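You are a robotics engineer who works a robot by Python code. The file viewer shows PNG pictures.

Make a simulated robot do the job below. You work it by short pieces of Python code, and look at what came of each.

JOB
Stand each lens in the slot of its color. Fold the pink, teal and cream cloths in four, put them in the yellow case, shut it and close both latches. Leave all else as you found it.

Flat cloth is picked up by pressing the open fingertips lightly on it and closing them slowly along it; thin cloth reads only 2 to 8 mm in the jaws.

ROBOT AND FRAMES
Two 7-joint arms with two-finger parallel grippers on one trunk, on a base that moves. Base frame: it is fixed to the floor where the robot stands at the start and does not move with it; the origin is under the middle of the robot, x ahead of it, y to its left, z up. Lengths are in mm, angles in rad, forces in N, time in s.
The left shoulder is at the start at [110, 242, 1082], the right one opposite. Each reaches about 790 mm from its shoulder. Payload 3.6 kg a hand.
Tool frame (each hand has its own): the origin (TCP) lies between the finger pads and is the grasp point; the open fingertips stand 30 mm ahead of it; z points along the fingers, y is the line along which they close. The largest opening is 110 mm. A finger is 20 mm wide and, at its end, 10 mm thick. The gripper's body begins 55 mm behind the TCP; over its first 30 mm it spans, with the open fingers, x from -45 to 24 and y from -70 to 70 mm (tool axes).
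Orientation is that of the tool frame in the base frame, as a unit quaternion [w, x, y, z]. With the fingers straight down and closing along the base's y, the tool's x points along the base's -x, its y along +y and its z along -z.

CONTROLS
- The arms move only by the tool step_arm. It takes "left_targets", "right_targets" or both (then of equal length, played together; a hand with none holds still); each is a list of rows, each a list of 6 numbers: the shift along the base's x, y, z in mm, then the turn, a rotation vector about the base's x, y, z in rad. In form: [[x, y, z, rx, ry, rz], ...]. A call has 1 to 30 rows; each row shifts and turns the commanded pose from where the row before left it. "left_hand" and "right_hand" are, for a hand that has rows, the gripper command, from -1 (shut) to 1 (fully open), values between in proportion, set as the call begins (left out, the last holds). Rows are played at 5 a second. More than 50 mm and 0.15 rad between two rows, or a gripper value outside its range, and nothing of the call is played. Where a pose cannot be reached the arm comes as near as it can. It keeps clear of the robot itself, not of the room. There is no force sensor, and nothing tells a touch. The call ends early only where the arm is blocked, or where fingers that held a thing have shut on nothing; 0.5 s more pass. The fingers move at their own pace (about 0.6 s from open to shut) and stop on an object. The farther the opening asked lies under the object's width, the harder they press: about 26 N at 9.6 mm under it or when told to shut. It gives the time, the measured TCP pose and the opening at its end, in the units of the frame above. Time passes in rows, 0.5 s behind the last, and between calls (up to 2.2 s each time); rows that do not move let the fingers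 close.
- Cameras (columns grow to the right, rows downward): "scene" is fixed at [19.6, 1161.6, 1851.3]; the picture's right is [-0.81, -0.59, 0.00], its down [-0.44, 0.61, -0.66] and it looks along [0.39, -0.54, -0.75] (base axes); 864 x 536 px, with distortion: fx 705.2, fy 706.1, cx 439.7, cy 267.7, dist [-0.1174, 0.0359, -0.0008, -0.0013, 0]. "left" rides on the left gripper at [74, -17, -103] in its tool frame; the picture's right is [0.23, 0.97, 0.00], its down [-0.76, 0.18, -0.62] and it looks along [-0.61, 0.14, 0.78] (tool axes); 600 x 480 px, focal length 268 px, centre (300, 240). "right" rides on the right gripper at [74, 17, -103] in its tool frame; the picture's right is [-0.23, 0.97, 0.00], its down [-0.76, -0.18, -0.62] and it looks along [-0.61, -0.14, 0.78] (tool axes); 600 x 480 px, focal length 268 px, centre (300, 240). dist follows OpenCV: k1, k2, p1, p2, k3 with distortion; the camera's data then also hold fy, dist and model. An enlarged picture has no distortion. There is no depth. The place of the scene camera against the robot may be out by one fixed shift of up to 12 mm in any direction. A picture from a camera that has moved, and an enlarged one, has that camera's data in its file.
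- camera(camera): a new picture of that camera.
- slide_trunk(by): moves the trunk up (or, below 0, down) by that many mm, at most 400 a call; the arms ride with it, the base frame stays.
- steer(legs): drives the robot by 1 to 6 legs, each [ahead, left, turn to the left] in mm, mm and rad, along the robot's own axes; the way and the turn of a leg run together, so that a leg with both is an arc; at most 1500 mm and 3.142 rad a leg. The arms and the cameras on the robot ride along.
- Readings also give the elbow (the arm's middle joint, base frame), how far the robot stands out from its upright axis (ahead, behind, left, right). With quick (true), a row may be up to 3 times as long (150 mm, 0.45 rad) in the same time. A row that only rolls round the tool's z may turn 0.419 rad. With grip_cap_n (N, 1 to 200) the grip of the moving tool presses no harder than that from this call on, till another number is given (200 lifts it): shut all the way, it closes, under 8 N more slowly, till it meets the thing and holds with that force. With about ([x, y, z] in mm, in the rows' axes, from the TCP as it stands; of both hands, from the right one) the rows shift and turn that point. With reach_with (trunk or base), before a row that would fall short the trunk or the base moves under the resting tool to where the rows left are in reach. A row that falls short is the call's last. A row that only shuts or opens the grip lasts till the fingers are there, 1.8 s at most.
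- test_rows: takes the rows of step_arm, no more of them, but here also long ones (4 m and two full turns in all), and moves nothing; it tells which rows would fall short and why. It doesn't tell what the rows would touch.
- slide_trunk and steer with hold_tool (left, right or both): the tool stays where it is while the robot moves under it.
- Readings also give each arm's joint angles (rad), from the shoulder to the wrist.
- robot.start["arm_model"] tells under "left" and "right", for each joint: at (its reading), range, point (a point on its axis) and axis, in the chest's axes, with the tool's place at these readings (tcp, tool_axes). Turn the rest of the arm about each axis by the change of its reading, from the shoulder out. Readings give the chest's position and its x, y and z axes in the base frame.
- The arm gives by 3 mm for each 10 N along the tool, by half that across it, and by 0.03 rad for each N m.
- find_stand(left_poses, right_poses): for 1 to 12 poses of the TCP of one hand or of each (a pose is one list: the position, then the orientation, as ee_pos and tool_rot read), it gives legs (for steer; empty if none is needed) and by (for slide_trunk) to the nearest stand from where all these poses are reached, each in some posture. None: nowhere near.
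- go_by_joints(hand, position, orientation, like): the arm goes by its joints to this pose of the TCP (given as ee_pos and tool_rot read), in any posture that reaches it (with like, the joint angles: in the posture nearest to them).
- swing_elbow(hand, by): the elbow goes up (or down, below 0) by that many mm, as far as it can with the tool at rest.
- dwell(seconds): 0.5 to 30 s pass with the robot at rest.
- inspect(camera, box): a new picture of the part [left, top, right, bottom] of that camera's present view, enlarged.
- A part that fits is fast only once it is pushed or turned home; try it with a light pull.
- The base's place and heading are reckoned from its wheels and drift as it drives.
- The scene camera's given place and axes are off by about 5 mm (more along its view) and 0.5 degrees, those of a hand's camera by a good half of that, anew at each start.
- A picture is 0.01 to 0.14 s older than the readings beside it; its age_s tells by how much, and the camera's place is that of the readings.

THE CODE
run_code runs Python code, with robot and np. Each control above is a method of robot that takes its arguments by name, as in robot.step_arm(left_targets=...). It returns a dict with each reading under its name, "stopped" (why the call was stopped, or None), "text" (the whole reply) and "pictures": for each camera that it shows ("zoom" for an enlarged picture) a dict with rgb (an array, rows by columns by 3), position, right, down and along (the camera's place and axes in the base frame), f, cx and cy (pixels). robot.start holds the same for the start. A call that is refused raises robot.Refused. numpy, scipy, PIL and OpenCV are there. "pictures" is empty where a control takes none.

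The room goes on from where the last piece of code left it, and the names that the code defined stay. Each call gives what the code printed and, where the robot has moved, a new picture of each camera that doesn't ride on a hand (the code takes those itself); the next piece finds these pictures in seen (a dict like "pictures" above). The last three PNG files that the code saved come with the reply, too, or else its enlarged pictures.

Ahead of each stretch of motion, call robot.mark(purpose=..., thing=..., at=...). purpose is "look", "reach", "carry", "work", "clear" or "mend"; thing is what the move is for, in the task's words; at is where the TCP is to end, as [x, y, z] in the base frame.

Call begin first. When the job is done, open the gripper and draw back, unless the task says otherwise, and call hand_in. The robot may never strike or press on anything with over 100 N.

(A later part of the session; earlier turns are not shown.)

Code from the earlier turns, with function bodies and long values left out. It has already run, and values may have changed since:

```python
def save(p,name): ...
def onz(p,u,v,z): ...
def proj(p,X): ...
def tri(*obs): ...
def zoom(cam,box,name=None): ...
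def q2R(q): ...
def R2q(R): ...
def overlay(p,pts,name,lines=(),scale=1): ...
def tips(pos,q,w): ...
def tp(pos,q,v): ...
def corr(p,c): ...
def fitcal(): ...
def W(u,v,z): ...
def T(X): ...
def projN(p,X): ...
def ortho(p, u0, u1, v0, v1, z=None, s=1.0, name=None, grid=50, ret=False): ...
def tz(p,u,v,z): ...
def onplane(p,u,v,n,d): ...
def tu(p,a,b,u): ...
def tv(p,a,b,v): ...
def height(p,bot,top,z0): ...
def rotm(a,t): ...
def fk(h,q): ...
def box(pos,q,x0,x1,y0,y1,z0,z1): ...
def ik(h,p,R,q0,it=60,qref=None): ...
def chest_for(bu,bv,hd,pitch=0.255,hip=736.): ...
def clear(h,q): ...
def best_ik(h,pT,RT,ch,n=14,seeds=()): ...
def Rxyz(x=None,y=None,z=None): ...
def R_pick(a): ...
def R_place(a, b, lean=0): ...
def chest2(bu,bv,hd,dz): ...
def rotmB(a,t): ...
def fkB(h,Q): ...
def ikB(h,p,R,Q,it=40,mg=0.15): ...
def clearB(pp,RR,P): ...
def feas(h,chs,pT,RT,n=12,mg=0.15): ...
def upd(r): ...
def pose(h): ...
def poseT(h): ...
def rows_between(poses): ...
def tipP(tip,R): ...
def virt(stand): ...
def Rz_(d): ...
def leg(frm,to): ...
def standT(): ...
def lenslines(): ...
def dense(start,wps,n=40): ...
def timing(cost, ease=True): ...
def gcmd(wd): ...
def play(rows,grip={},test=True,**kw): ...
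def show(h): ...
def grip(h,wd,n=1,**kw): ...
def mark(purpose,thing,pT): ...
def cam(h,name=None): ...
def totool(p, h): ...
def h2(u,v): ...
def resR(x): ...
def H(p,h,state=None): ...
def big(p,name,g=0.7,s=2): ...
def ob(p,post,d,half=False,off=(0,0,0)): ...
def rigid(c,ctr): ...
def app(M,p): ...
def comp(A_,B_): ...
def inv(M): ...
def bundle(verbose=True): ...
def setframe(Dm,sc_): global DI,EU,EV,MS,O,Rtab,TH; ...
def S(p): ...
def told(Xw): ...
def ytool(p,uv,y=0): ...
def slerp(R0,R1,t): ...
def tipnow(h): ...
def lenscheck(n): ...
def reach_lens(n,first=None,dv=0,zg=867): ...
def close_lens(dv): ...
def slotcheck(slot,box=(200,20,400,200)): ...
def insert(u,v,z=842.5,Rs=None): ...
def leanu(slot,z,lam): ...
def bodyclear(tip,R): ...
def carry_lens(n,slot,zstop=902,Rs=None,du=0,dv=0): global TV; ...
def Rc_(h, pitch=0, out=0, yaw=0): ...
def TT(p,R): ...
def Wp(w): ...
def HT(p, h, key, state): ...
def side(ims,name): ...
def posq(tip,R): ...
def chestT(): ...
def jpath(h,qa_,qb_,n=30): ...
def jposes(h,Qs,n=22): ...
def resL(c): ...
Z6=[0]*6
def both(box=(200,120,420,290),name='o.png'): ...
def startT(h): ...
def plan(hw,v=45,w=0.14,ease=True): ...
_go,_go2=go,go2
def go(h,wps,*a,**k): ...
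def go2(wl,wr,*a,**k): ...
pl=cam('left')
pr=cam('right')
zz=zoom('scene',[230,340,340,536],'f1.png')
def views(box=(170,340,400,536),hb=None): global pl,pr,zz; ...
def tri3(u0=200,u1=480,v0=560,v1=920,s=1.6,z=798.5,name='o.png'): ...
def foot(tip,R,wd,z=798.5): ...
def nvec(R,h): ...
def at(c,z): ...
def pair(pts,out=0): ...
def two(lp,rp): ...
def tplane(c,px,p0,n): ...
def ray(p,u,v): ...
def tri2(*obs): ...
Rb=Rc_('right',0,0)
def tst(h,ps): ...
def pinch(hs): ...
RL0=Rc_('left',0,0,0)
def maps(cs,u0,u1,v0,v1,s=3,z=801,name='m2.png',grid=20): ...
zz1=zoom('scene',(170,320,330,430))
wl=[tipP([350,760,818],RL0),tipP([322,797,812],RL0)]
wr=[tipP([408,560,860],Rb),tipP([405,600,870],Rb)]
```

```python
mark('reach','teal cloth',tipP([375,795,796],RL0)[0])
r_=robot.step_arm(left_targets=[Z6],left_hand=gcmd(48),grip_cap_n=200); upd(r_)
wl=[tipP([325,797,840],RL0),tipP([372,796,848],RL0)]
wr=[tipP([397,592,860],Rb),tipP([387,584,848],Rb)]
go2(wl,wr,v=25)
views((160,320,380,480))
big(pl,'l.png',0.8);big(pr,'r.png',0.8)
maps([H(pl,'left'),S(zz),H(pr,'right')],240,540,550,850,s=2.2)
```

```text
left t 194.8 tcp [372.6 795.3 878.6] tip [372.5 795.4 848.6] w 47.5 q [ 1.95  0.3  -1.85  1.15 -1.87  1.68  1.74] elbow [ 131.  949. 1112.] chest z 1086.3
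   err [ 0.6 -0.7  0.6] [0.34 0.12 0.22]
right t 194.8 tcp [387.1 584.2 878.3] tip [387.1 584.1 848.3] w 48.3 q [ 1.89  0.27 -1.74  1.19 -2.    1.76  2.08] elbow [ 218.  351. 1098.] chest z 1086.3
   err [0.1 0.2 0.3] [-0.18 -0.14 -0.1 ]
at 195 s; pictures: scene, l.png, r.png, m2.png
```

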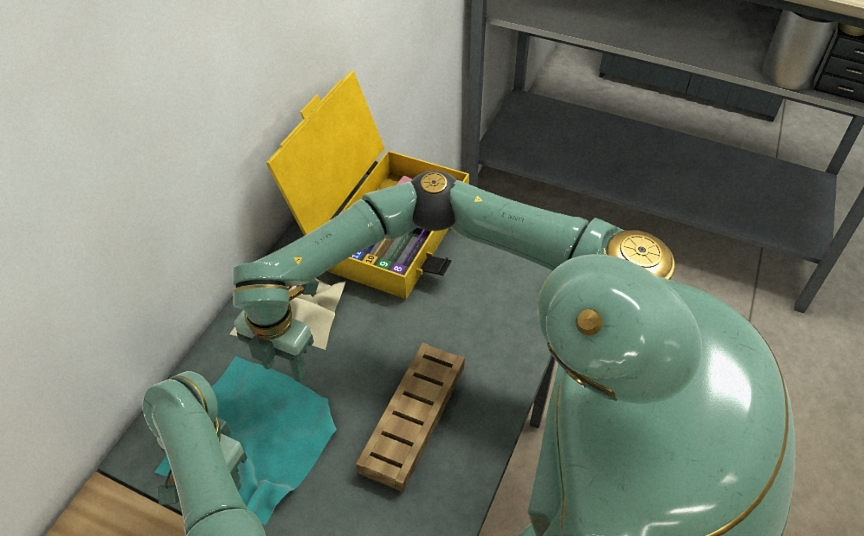

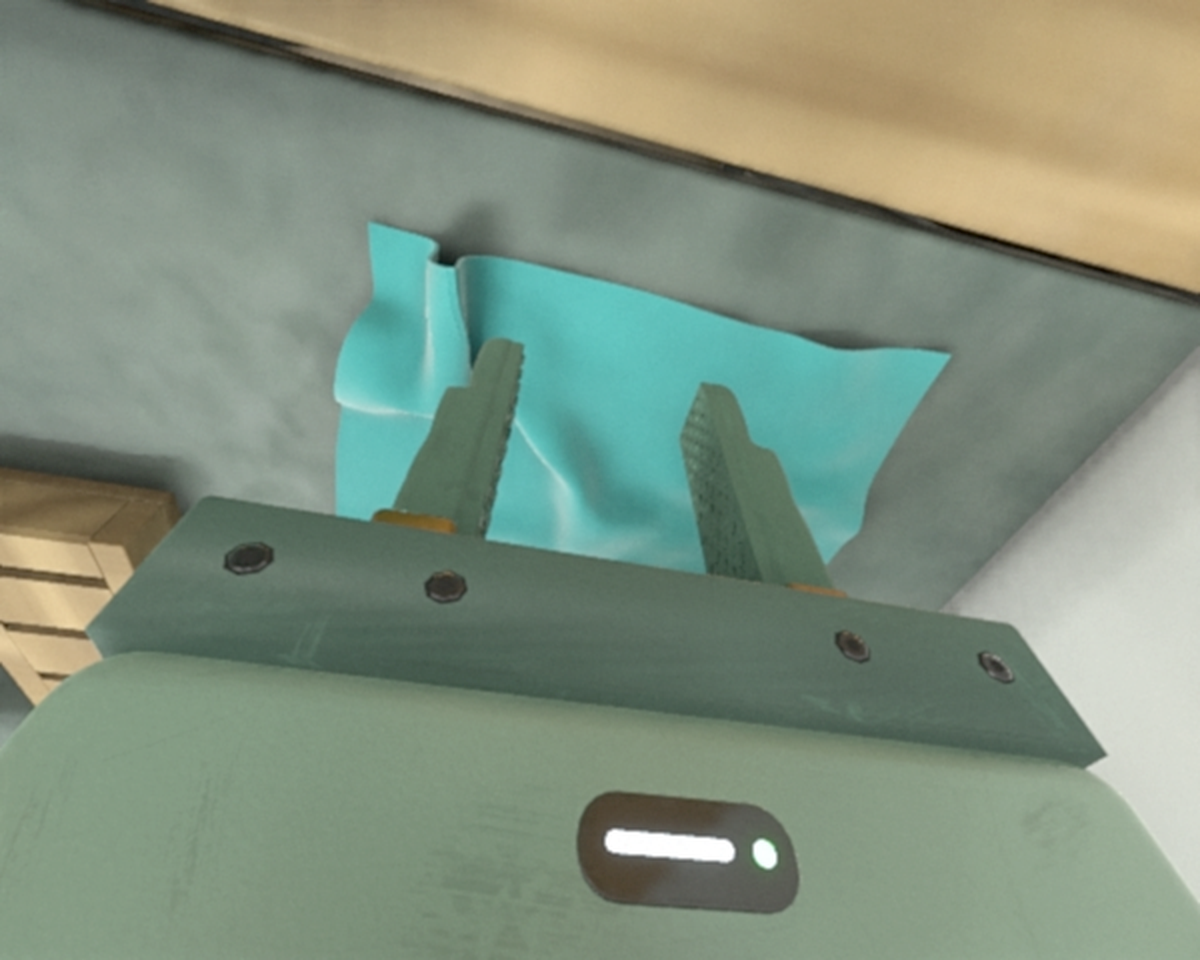

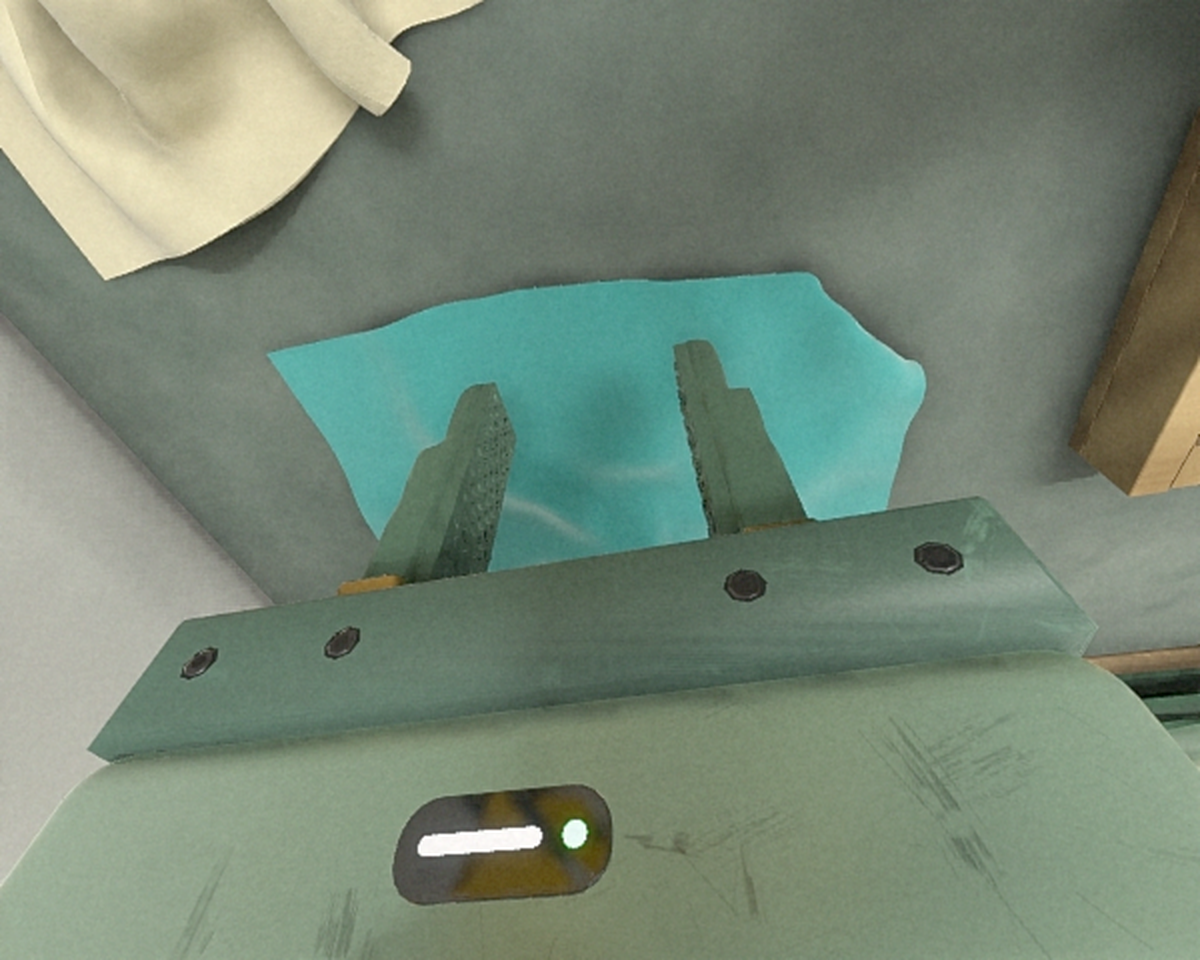

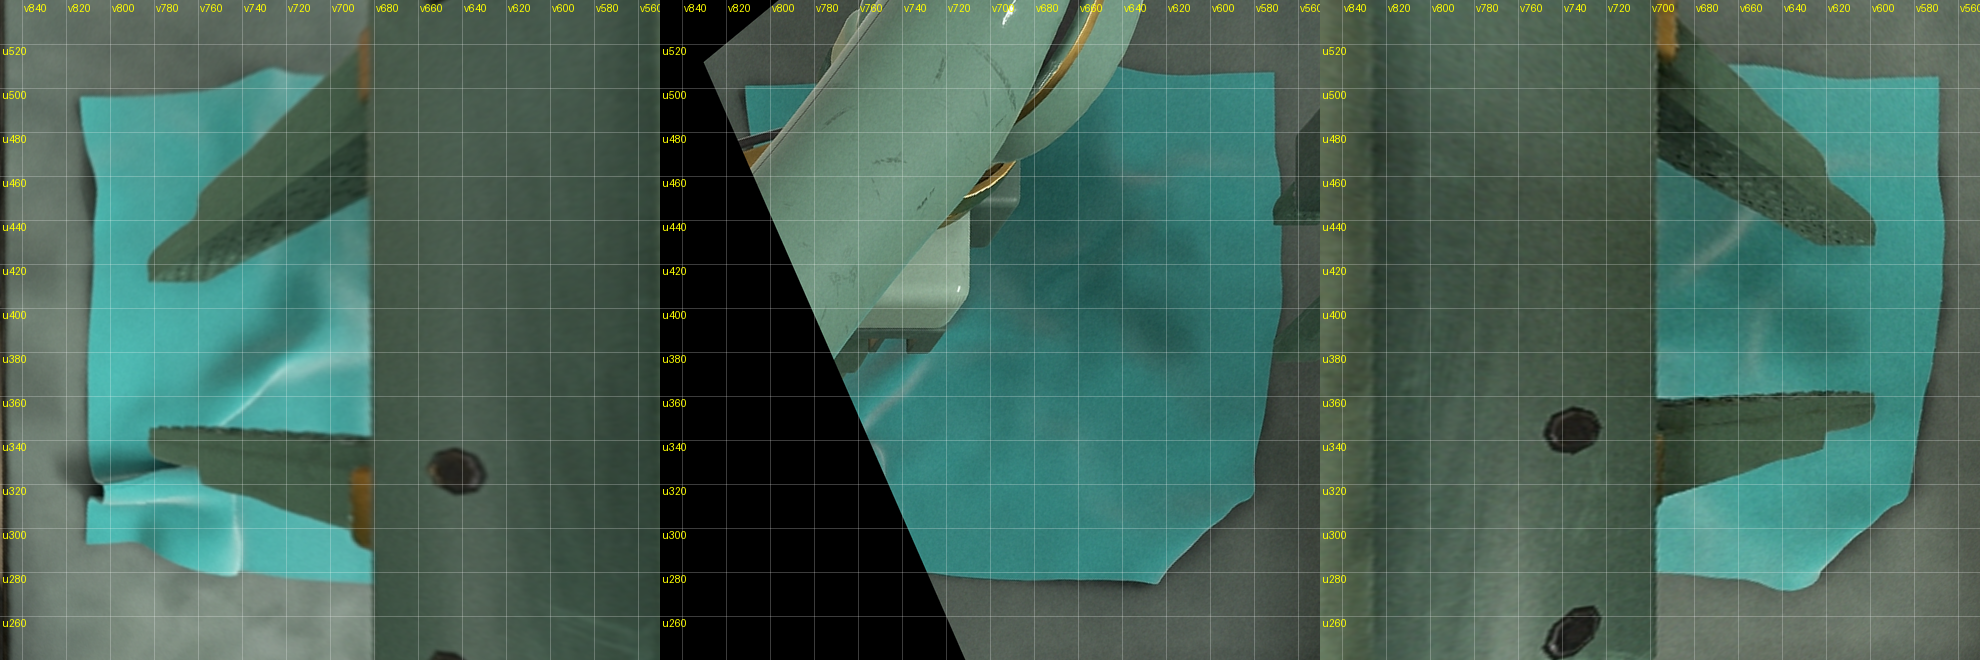

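```python
go2([tipP([377,795.5,812],RL0),tipP([377,795.5,795.8],RL0)],[tipP([386,586,813],Rb),tipP([386,586,796.9],Rb)],v=20)
mark('work','teal cloth',tipP([386,586,797],Rb)[0])
pinch(['left','right'])
views((160,320,380,480))
big(pl,'l.png',0.8);big(pr,'r.png',0.8)
maps([H(pl,'left'),S(zz),H(pr,'right')],240,540,550,850,s=2.2)
```

```text
left t 195.9 tcp [377.  795.8 828.4] tip [377.1 795.7 798.4] w 47.5 q [ 1.85  0.28 -1.85  1.09 -1.89  1.59  1.74] elbow [ 135.  943. 1081.] chest z 1086.8
   err [0.  0.3 2.6] [-0.18 -0.14 -0.19]
right t 195.9 tcp [386.4 585.2 829.1] tip [386.3 585.4 799.1] w 48.3 q [ 1.79  0.26 -1.74  1.16 -2.03  1.67  2.1 ] elbow [ 218.  355. 1068.] chest z 1086.8
   err [ 0.4 -0.8  2.2] [0.34 0.12 0.47]
left t 200.1 tcp [377.  795.5 828. ] tip [376.9 795.5 798. ] w 2.4 q [ 1.85  0.28 -1.85  1.09 -1.89  1.59  1.74] elbow [ 135.  943. 1080.] chest z 1086.6
right t 200.1 tcp [385.9 586.2 829.3] tip [385.8 586.3 799.3] w 3.2 q [ 1.8   0.26 -1.74  1.16 -2.03  1.67  2.1 ] elbow [ 218.  356. 1068.] chest z 1086.6
at 200 s; pictures: scene, l.png, r.png, m2.png
```

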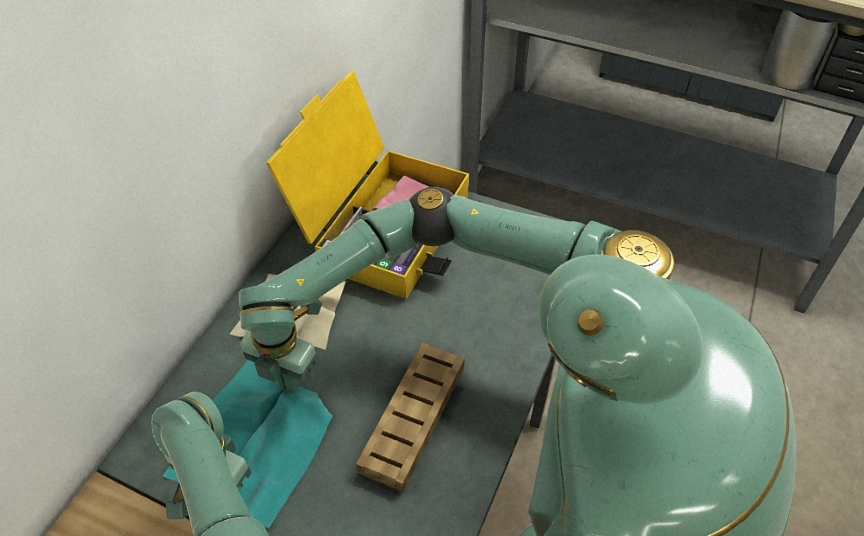

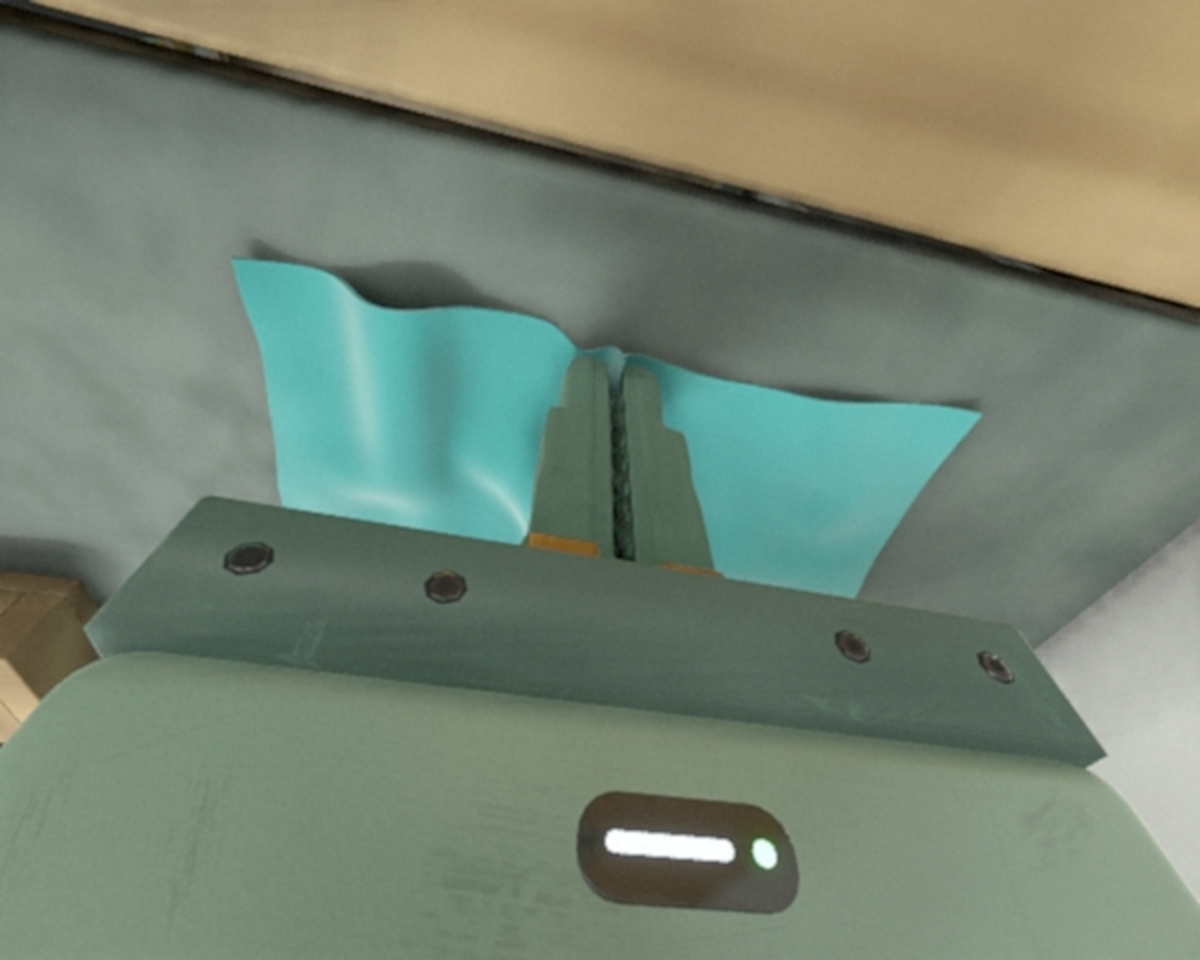

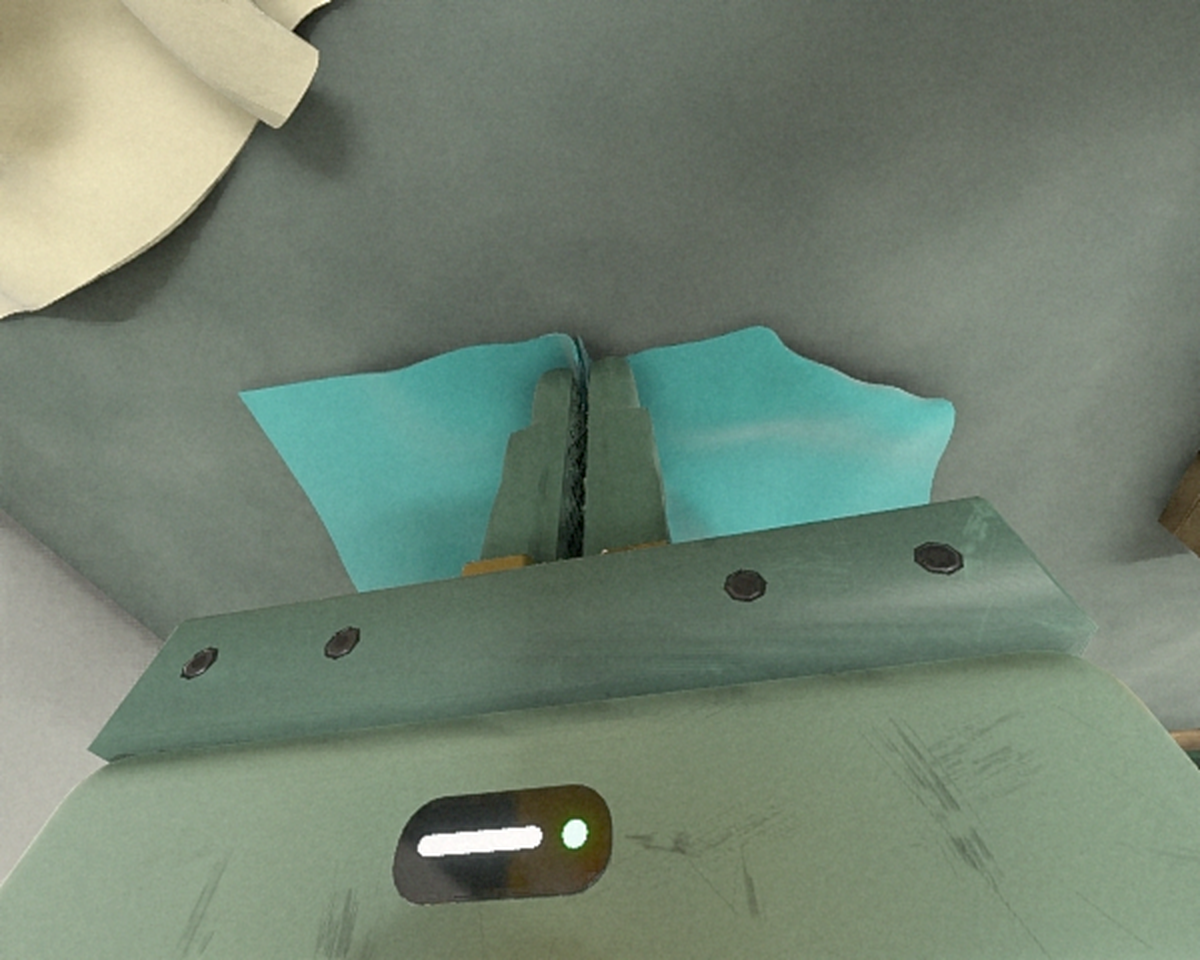

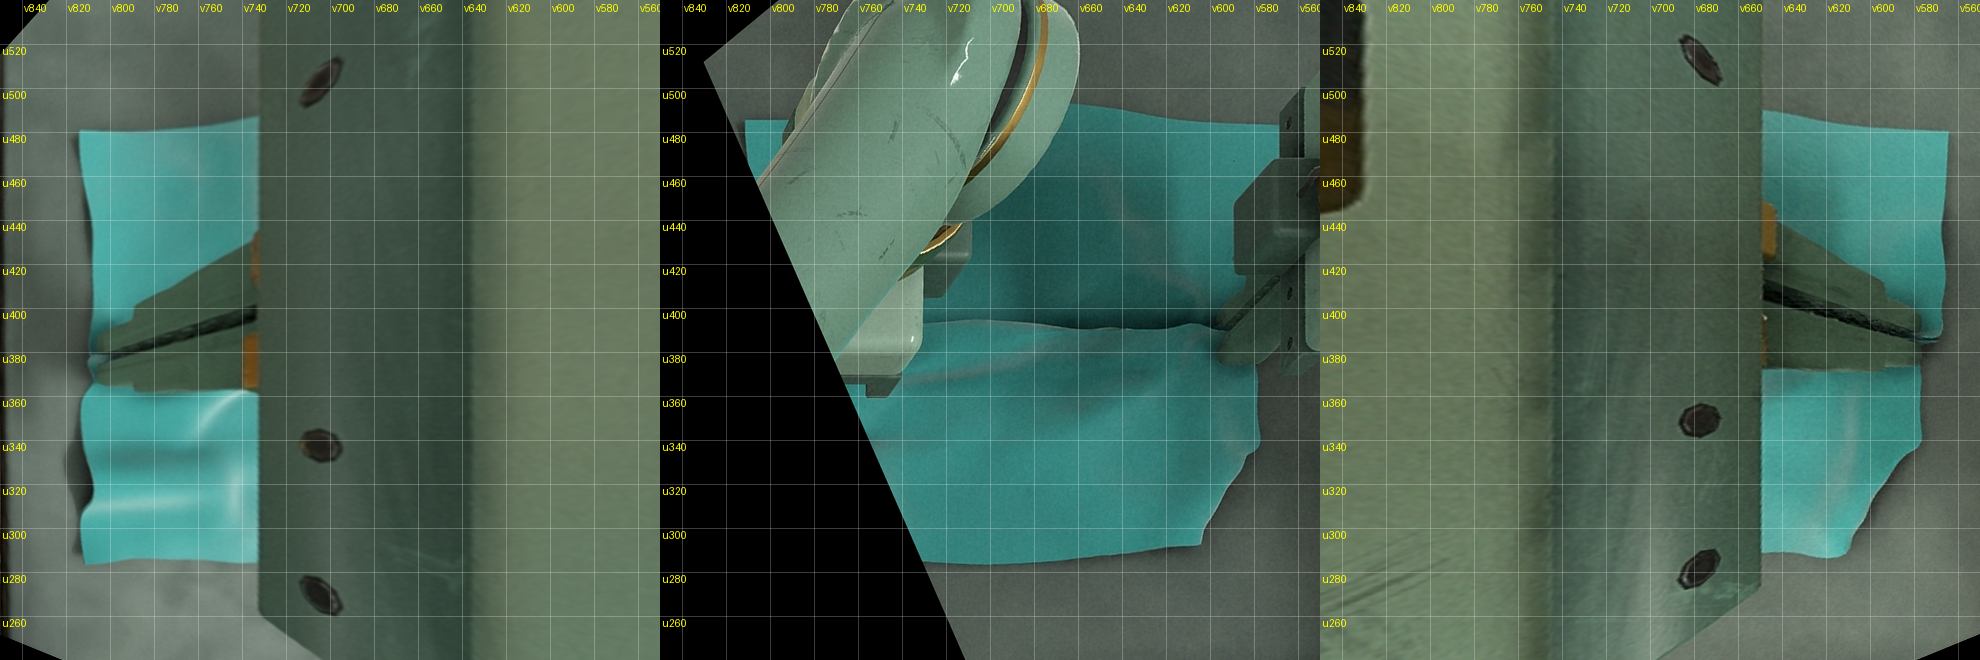

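```python
wl=[tipP([377,795.5,860],RL0),tipP([365,795.5,925],RL0),tipP([320,795.5,955],RL0)]
wr=[tipP([385,586,861],Rb),tipP([370,586,926],Rb),tipP([322,586,956],Rb)]
mark('work','teal cloth',wr[-1][0])
go2(wl,wr,v=22)
views((180,330,380,500))
big(pl,'l.png',0.8);big(pr,'r.png',0.8)
```

```text
left t 202.6 tcp [320.3 795.8 984.7] tip [320.3 795.7 954.7] w 2.4 q [ 2.18  0.44 -1.81  1.43 -1.83  1.86  1.78] elbow [ 100.  985. 1176.] chest z 1086.3
   err [ 0.3  0.3 -0.3] [-0.16  0.02 -0.19]
right t 202.6 tcp [322.1 585.4 986.9] tip [321.9 585.6 956.9] w 3.2 q [ 2.1   0.36 -1.67  1.49 -1.94  1.95  2.19] elbow [ 205.  320. 1162.] chest z 1086.3
   err [ 0.1 -0.6  0.9] [0.27 0.21 0.06]
at 204 s; pictures: scene, f1.png, l.png, r.png
```

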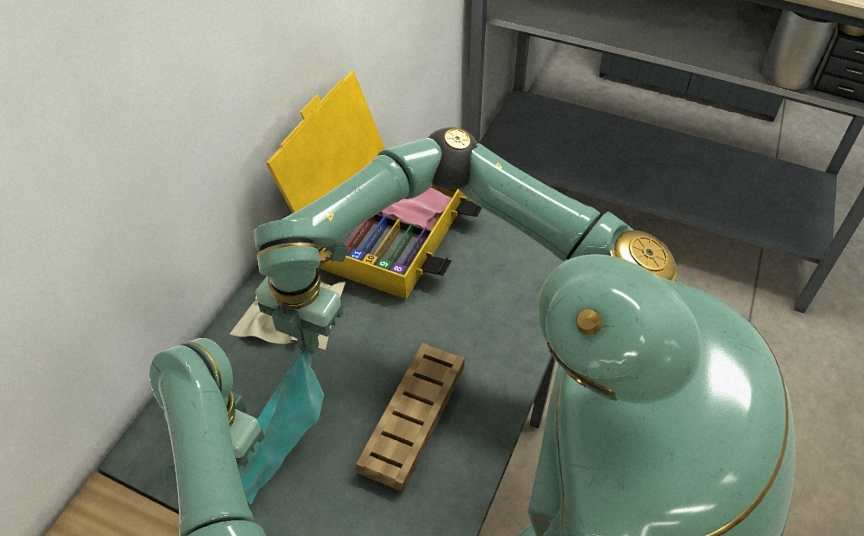

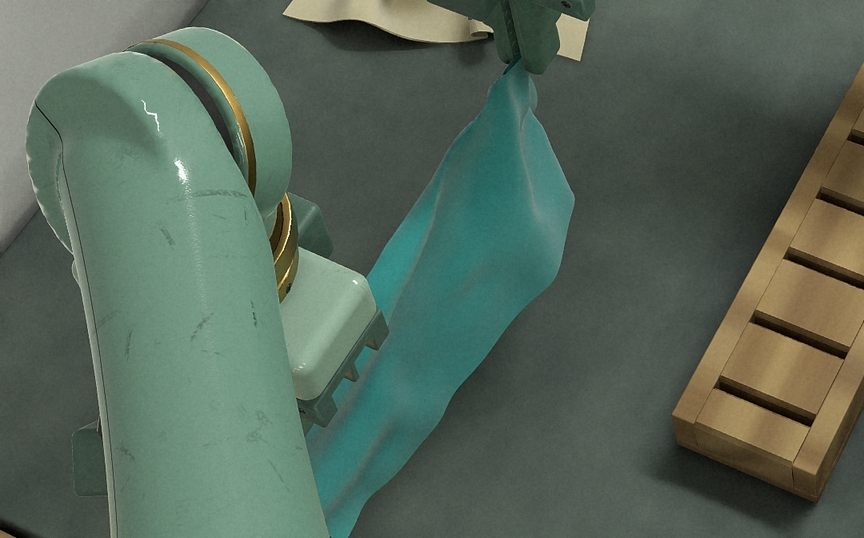

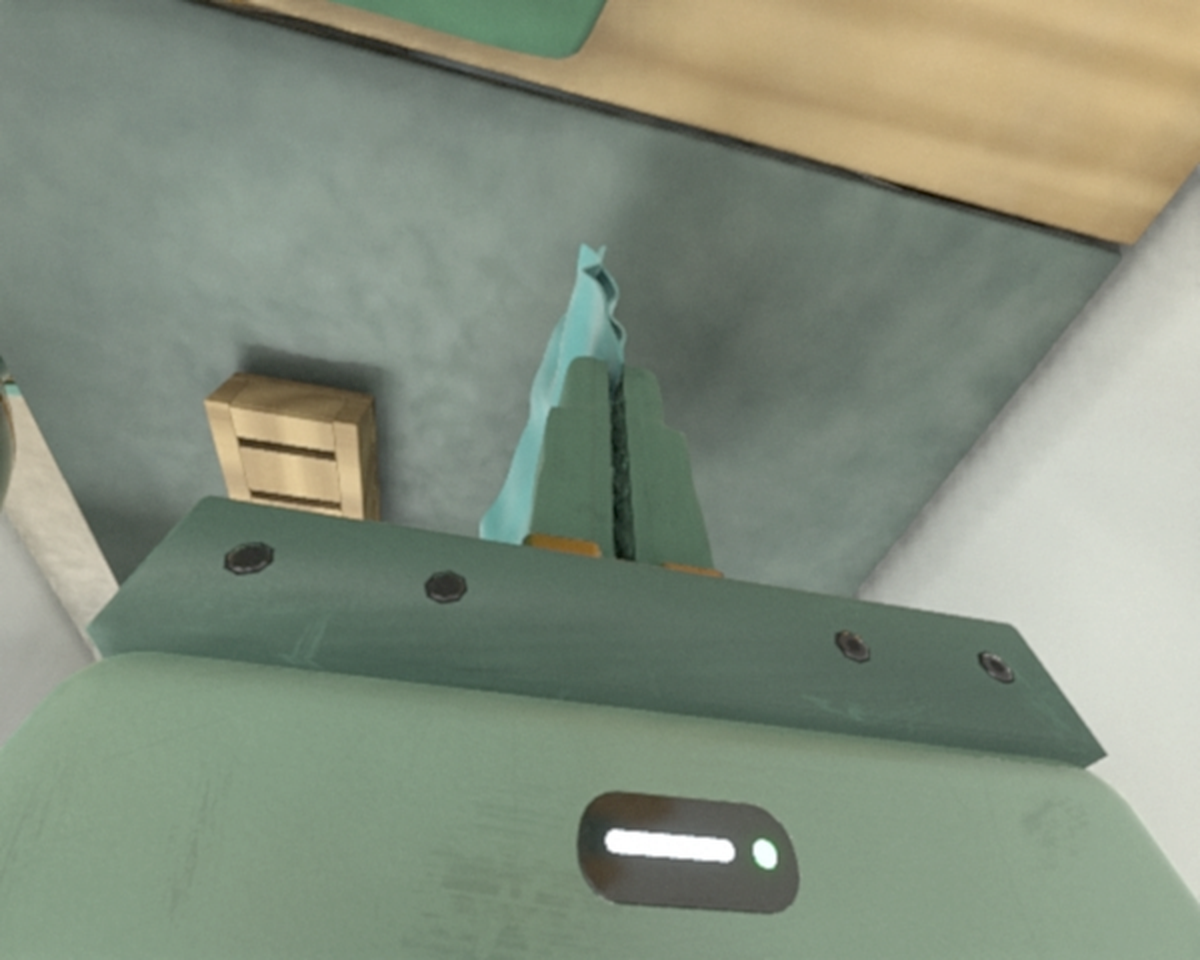

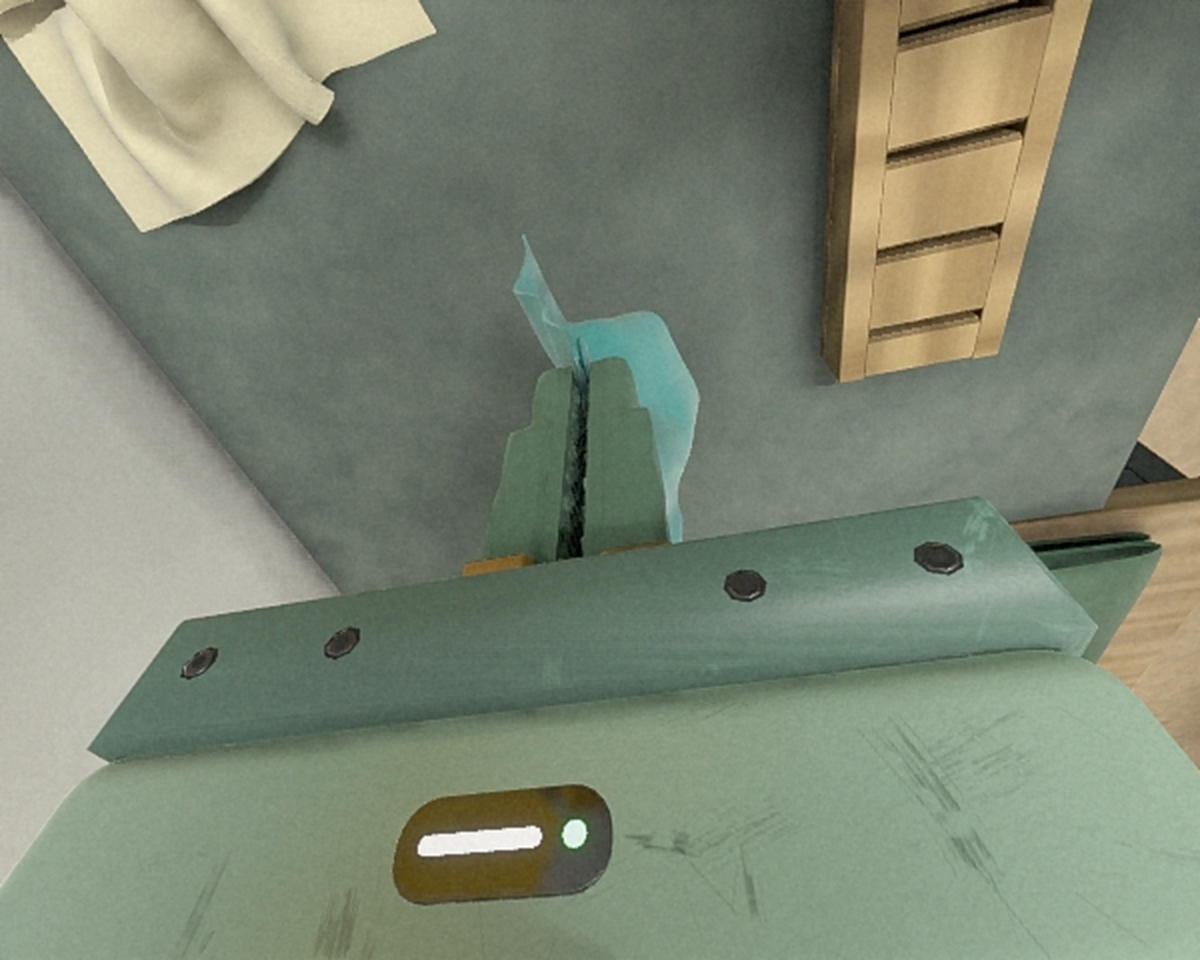

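```python
z4=zoom('right',(230,100,380,240),'c2.png')
z5=zoom('scene',(280,335,350,440),'c1.png')
z6=zoom('left',(220,110,360,280),'c3.png')
```

```text
at 204 s; pictures: c2.png, c1.png, c3.png
```

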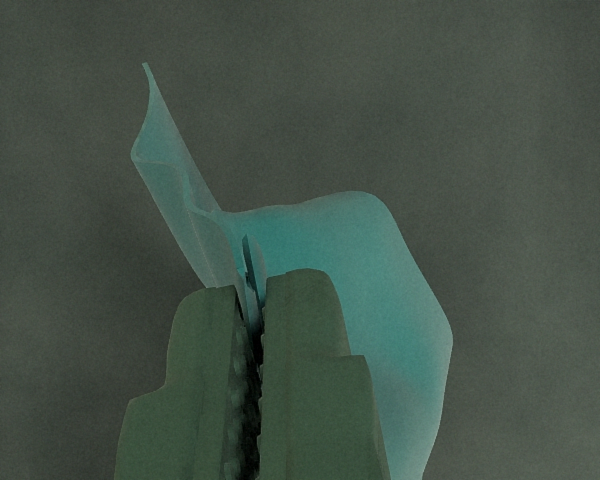

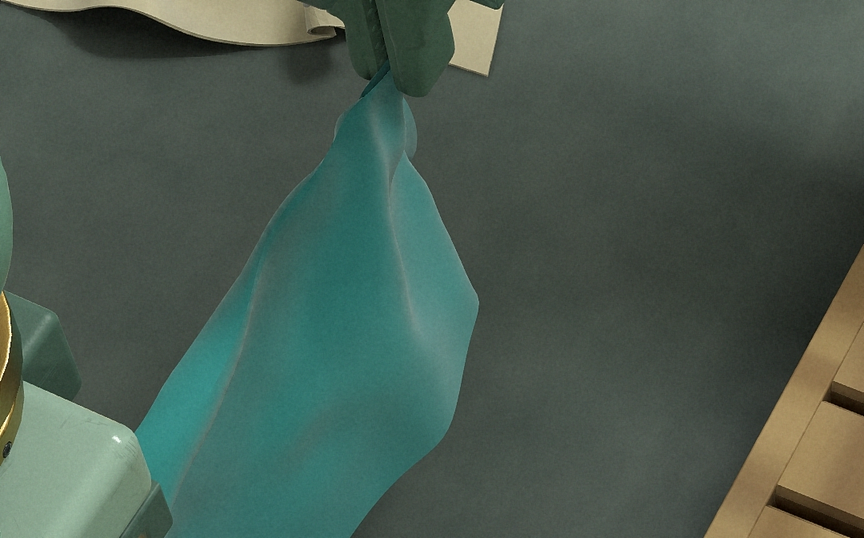

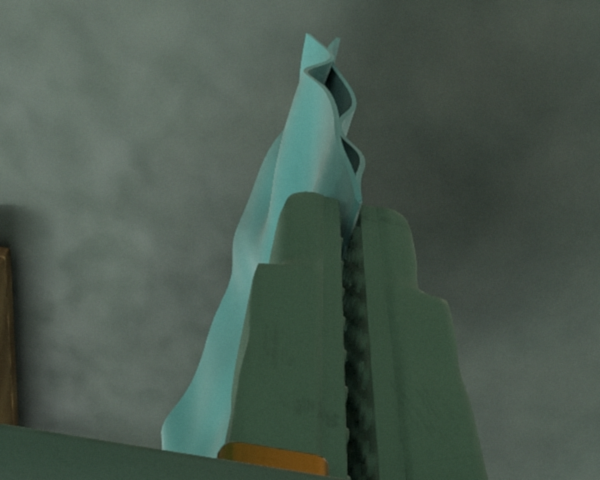

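```python
print(tri2((S(z5),(478,303)),(H(z4,'right'),(370,194))))
print(tri2((S(z5),(445,435)),(H(z4,'right'),(452,340))))
print(tri2((S(z5),(445,435)),(H(pl,'left'),h2(482,528))))
for z_ in (850,855,860): print('far corner',tz(H(z4,'right'),145,63,z_),'left corners',tz(H(z6,'left'),306,35,z_),tz(H(z6,'left'),338,38,z_))
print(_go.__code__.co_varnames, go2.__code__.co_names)
```

```text
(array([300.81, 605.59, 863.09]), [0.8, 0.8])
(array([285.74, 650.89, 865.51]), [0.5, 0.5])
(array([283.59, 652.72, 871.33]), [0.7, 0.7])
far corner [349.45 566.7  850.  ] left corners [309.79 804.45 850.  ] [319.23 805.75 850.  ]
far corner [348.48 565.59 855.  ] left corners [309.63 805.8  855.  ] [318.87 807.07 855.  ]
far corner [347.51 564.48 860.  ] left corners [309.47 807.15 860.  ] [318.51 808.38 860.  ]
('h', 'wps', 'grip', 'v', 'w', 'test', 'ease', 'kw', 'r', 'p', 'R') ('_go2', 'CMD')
at 204 s; pictures: none, as the robot has not moved
```

```python
pa=[(380,948,8),(422,922,15),(418,904,15),(385,890,15),(345,872,15),(315,850,15)]
wl=[tipP([u_,795.5,z_],Rc_('left',p_,0)) for u_,z_,p_ in pa]
wr=[tipP([u_+2,586,z_+1],Rc_('right',p_,0)) for u_,z_,p_ in pa]
mark('work','teal cloth',tipP([270,586,808],Rc_('right',15,0))[0])
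go2(wl,wr,v=20)
views((180,330,380,500))
big(pl,'l.png',0.8);big(pr,'r.png',0.8)
```

```text
left t 207.1 tcp [306.7 795.8 879. ] tip [314.5 795.8 850. ] w 2.4 q [ 1.97  0.58 -1.81  1.79 -2.17  1.5   2.24] elbow [  89. 1027. 1114.] chest z 1085.8
   err [-0.5  0.3  0. ] [ 0.12 -0.15 -0.14]
right t 207.1 tcp [309.2 586.6 879.2] tip [316.9 586.6 850.2] w 3.2 q [ 1.94  0.41 -1.77  1.8  -2.27  1.67  2.62] elbow [ 212.  305. 1110.] chest z 1085.8
   err [-0.1  0.6 -0.8] [-0.07  0.03  0.16]
at 207 s; pictures: scene, f1.png, l.png, r.png
```

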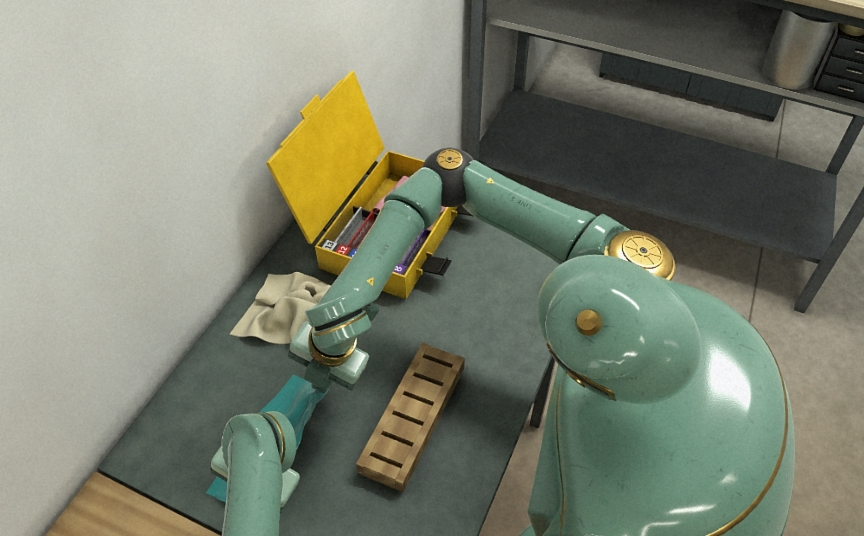

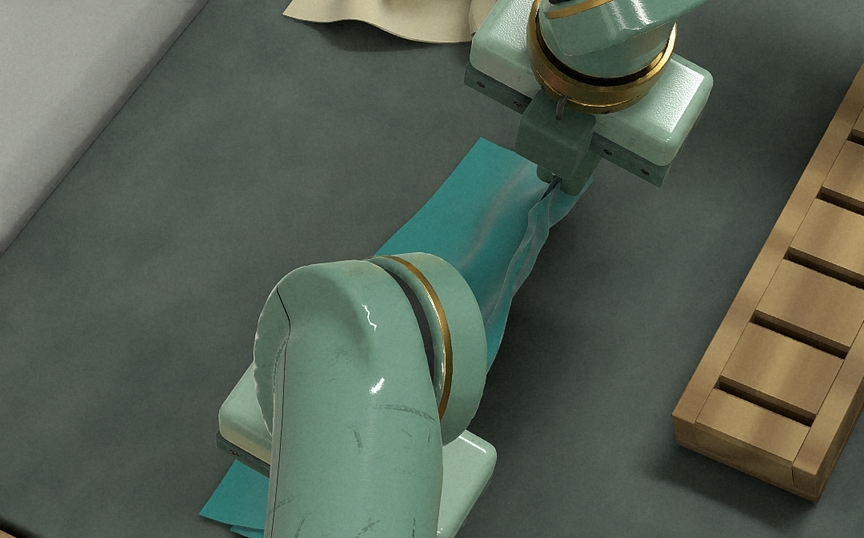

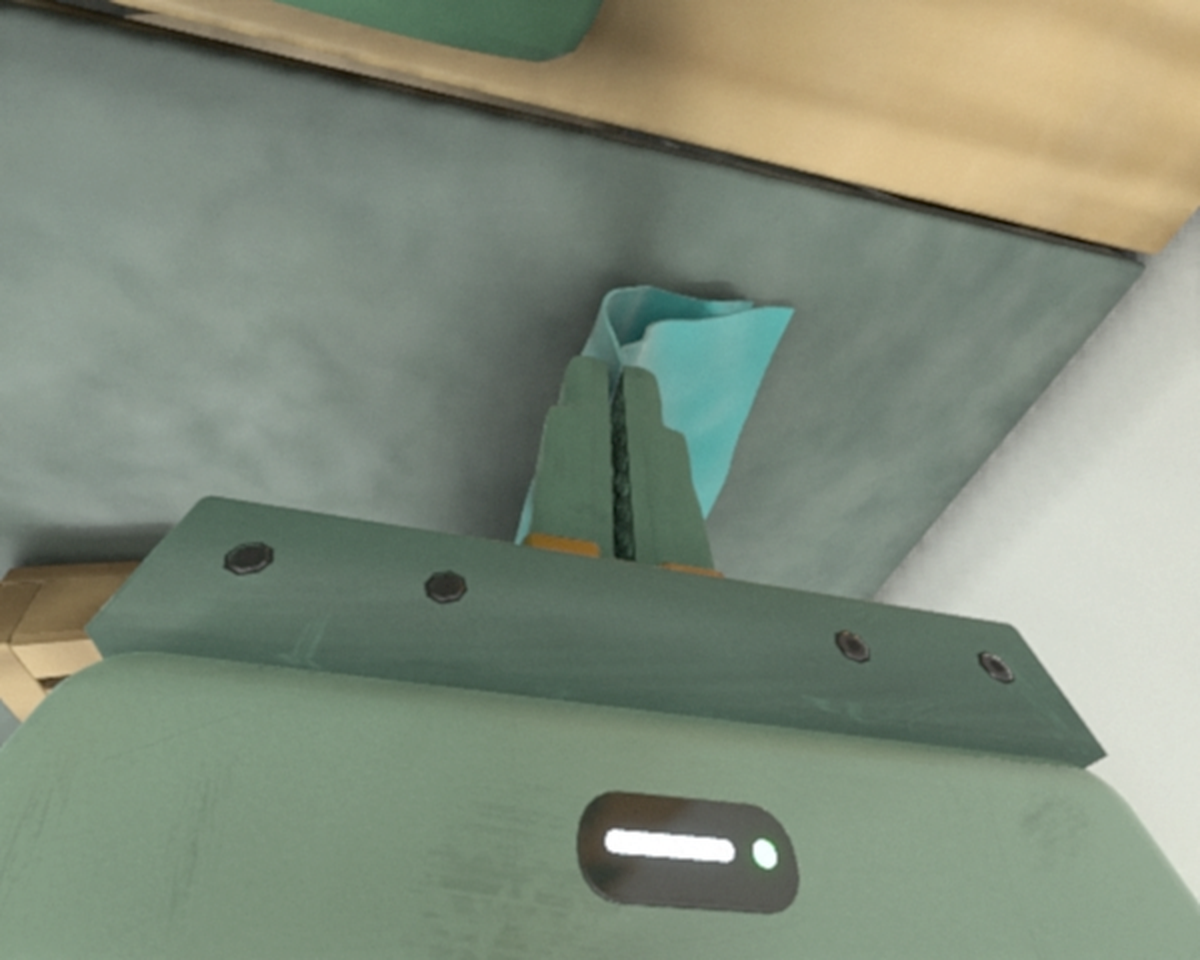

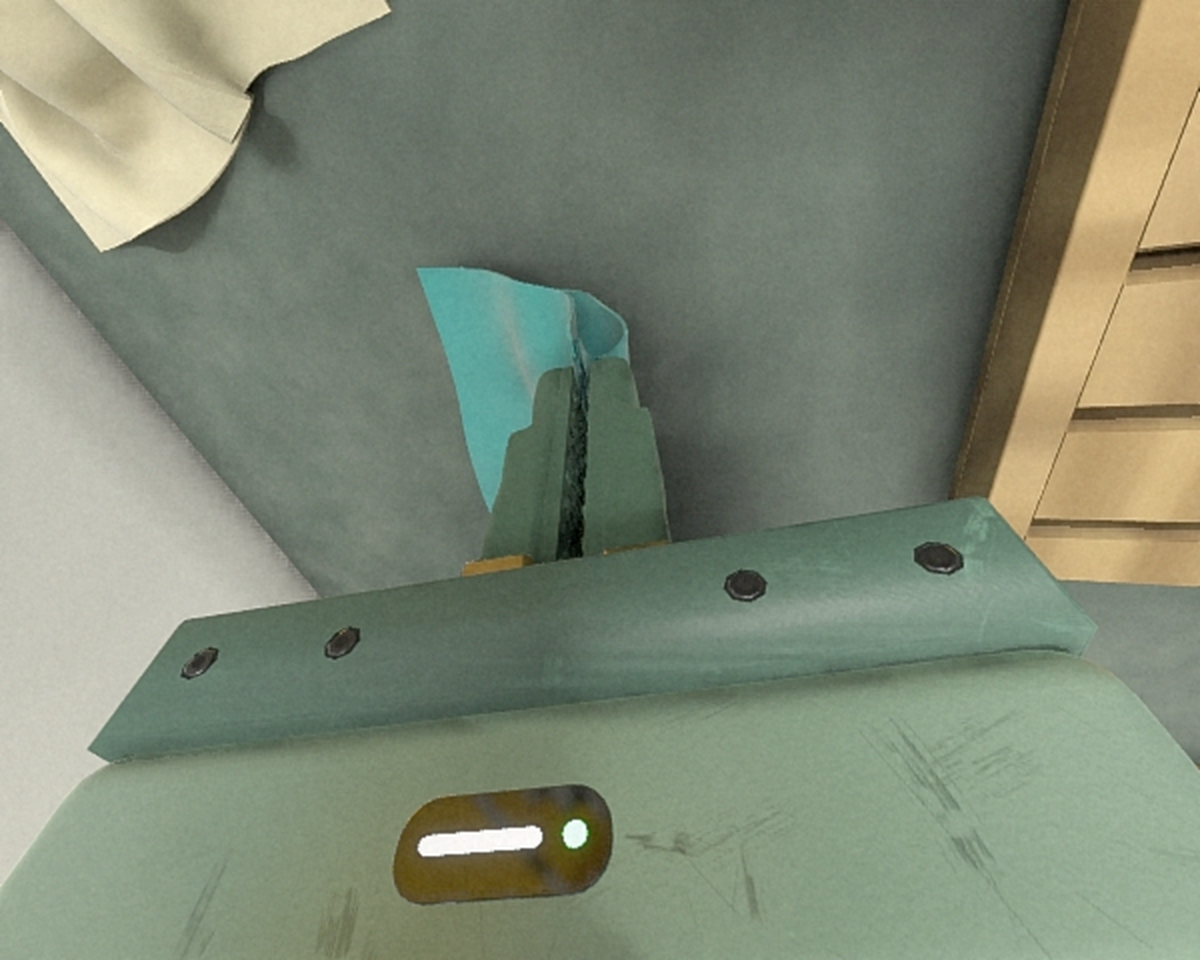

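```python
z4=zoom('right',(195,115,335,235),'c2.png')
z6=zoom('left',(280,120,410,230),'c3.png')
maps([H(pl,'left'),S(zz),H(pr,'right')],260,440,550,850,s=2.2,z=799.5)
```

```text
at 207 s; pictures: c2.png, c3.png, m2.png
```

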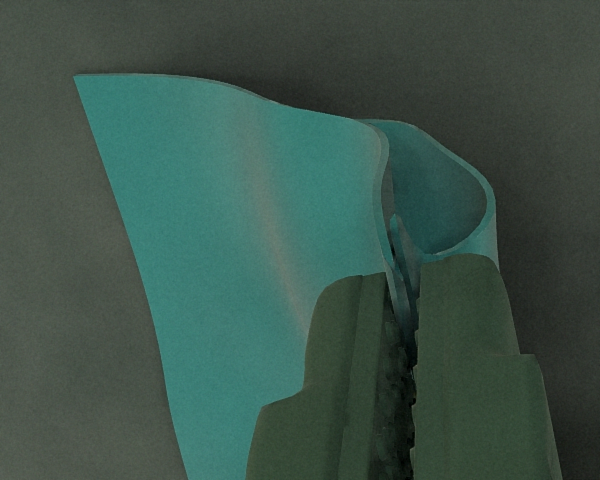

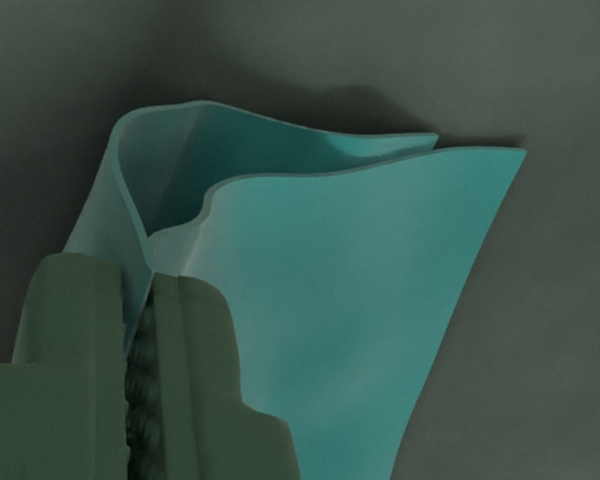

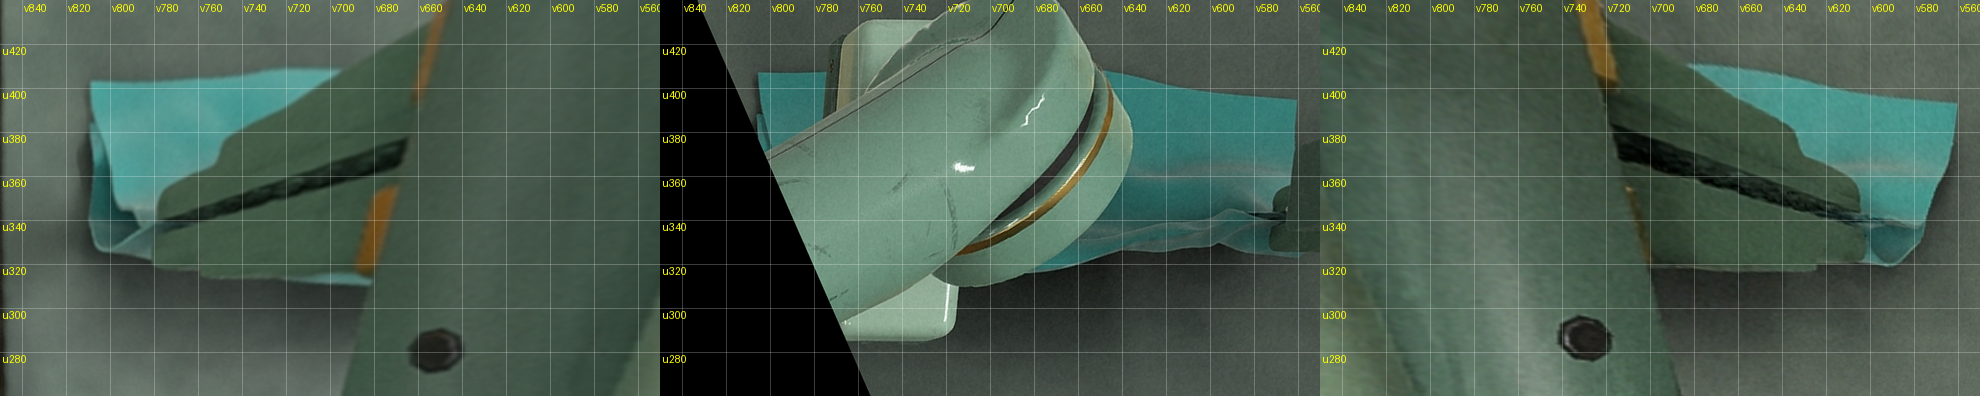

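```python
pa=[(288,826,15),(268,807,15)]
wl=[tipP([u_,795.5,z_],Rc_('left',p_,0)) for u_,z_,p_ in pa]
wr=[tipP([u_+2,586,z_+1],Rc_('right',p_,0)) for u_,z_,p_ in pa]
go2(wl,wr,v=16)
mark('clear','teal cloth',tipP([275,586,850],Rc_('right',15,0))[0])
r_=robot.step_arm(left_targets=[Z6],right_targets=[Z6],left_hand=gcmd(30),right_hand=gcmd(30),grip_cap_n=200); upd(r_)
views((180,330,380,500))
big(pl,'l.png',0.8);big(pr,'r.png',0.8)
maps([H(pl,'left'),S(zz),H(pr,'right')],220,420,550,850,s=2.2,z=800.5)
```

```text
left t 208.7 tcp [260.  794.9 836.1] tip [267.6 794.9 807.1] w 2.4 q [ 1.9   0.64 -1.87  1.97 -2.29  1.45  2.42] elbow [  79. 1041. 1095.] chest z 1086.8
   err [-0.2 -0.6  0.1] [0.02 0.26 0.34]
right t 208.7 tcp [262.3 585.5 837.5] tip [270.2 585.5 808.5] w 3.2 q [ 1.86  0.42 -1.81  1.96 -2.39  1.66  2.79] elbow [ 213.  303. 1086.] chest z 1086.8
   err [ 0.1 -0.5  0.5] [-0.11 -0.13  0.32]
at 209 s; pictures: scene, l.png, r.png, m2.png
```

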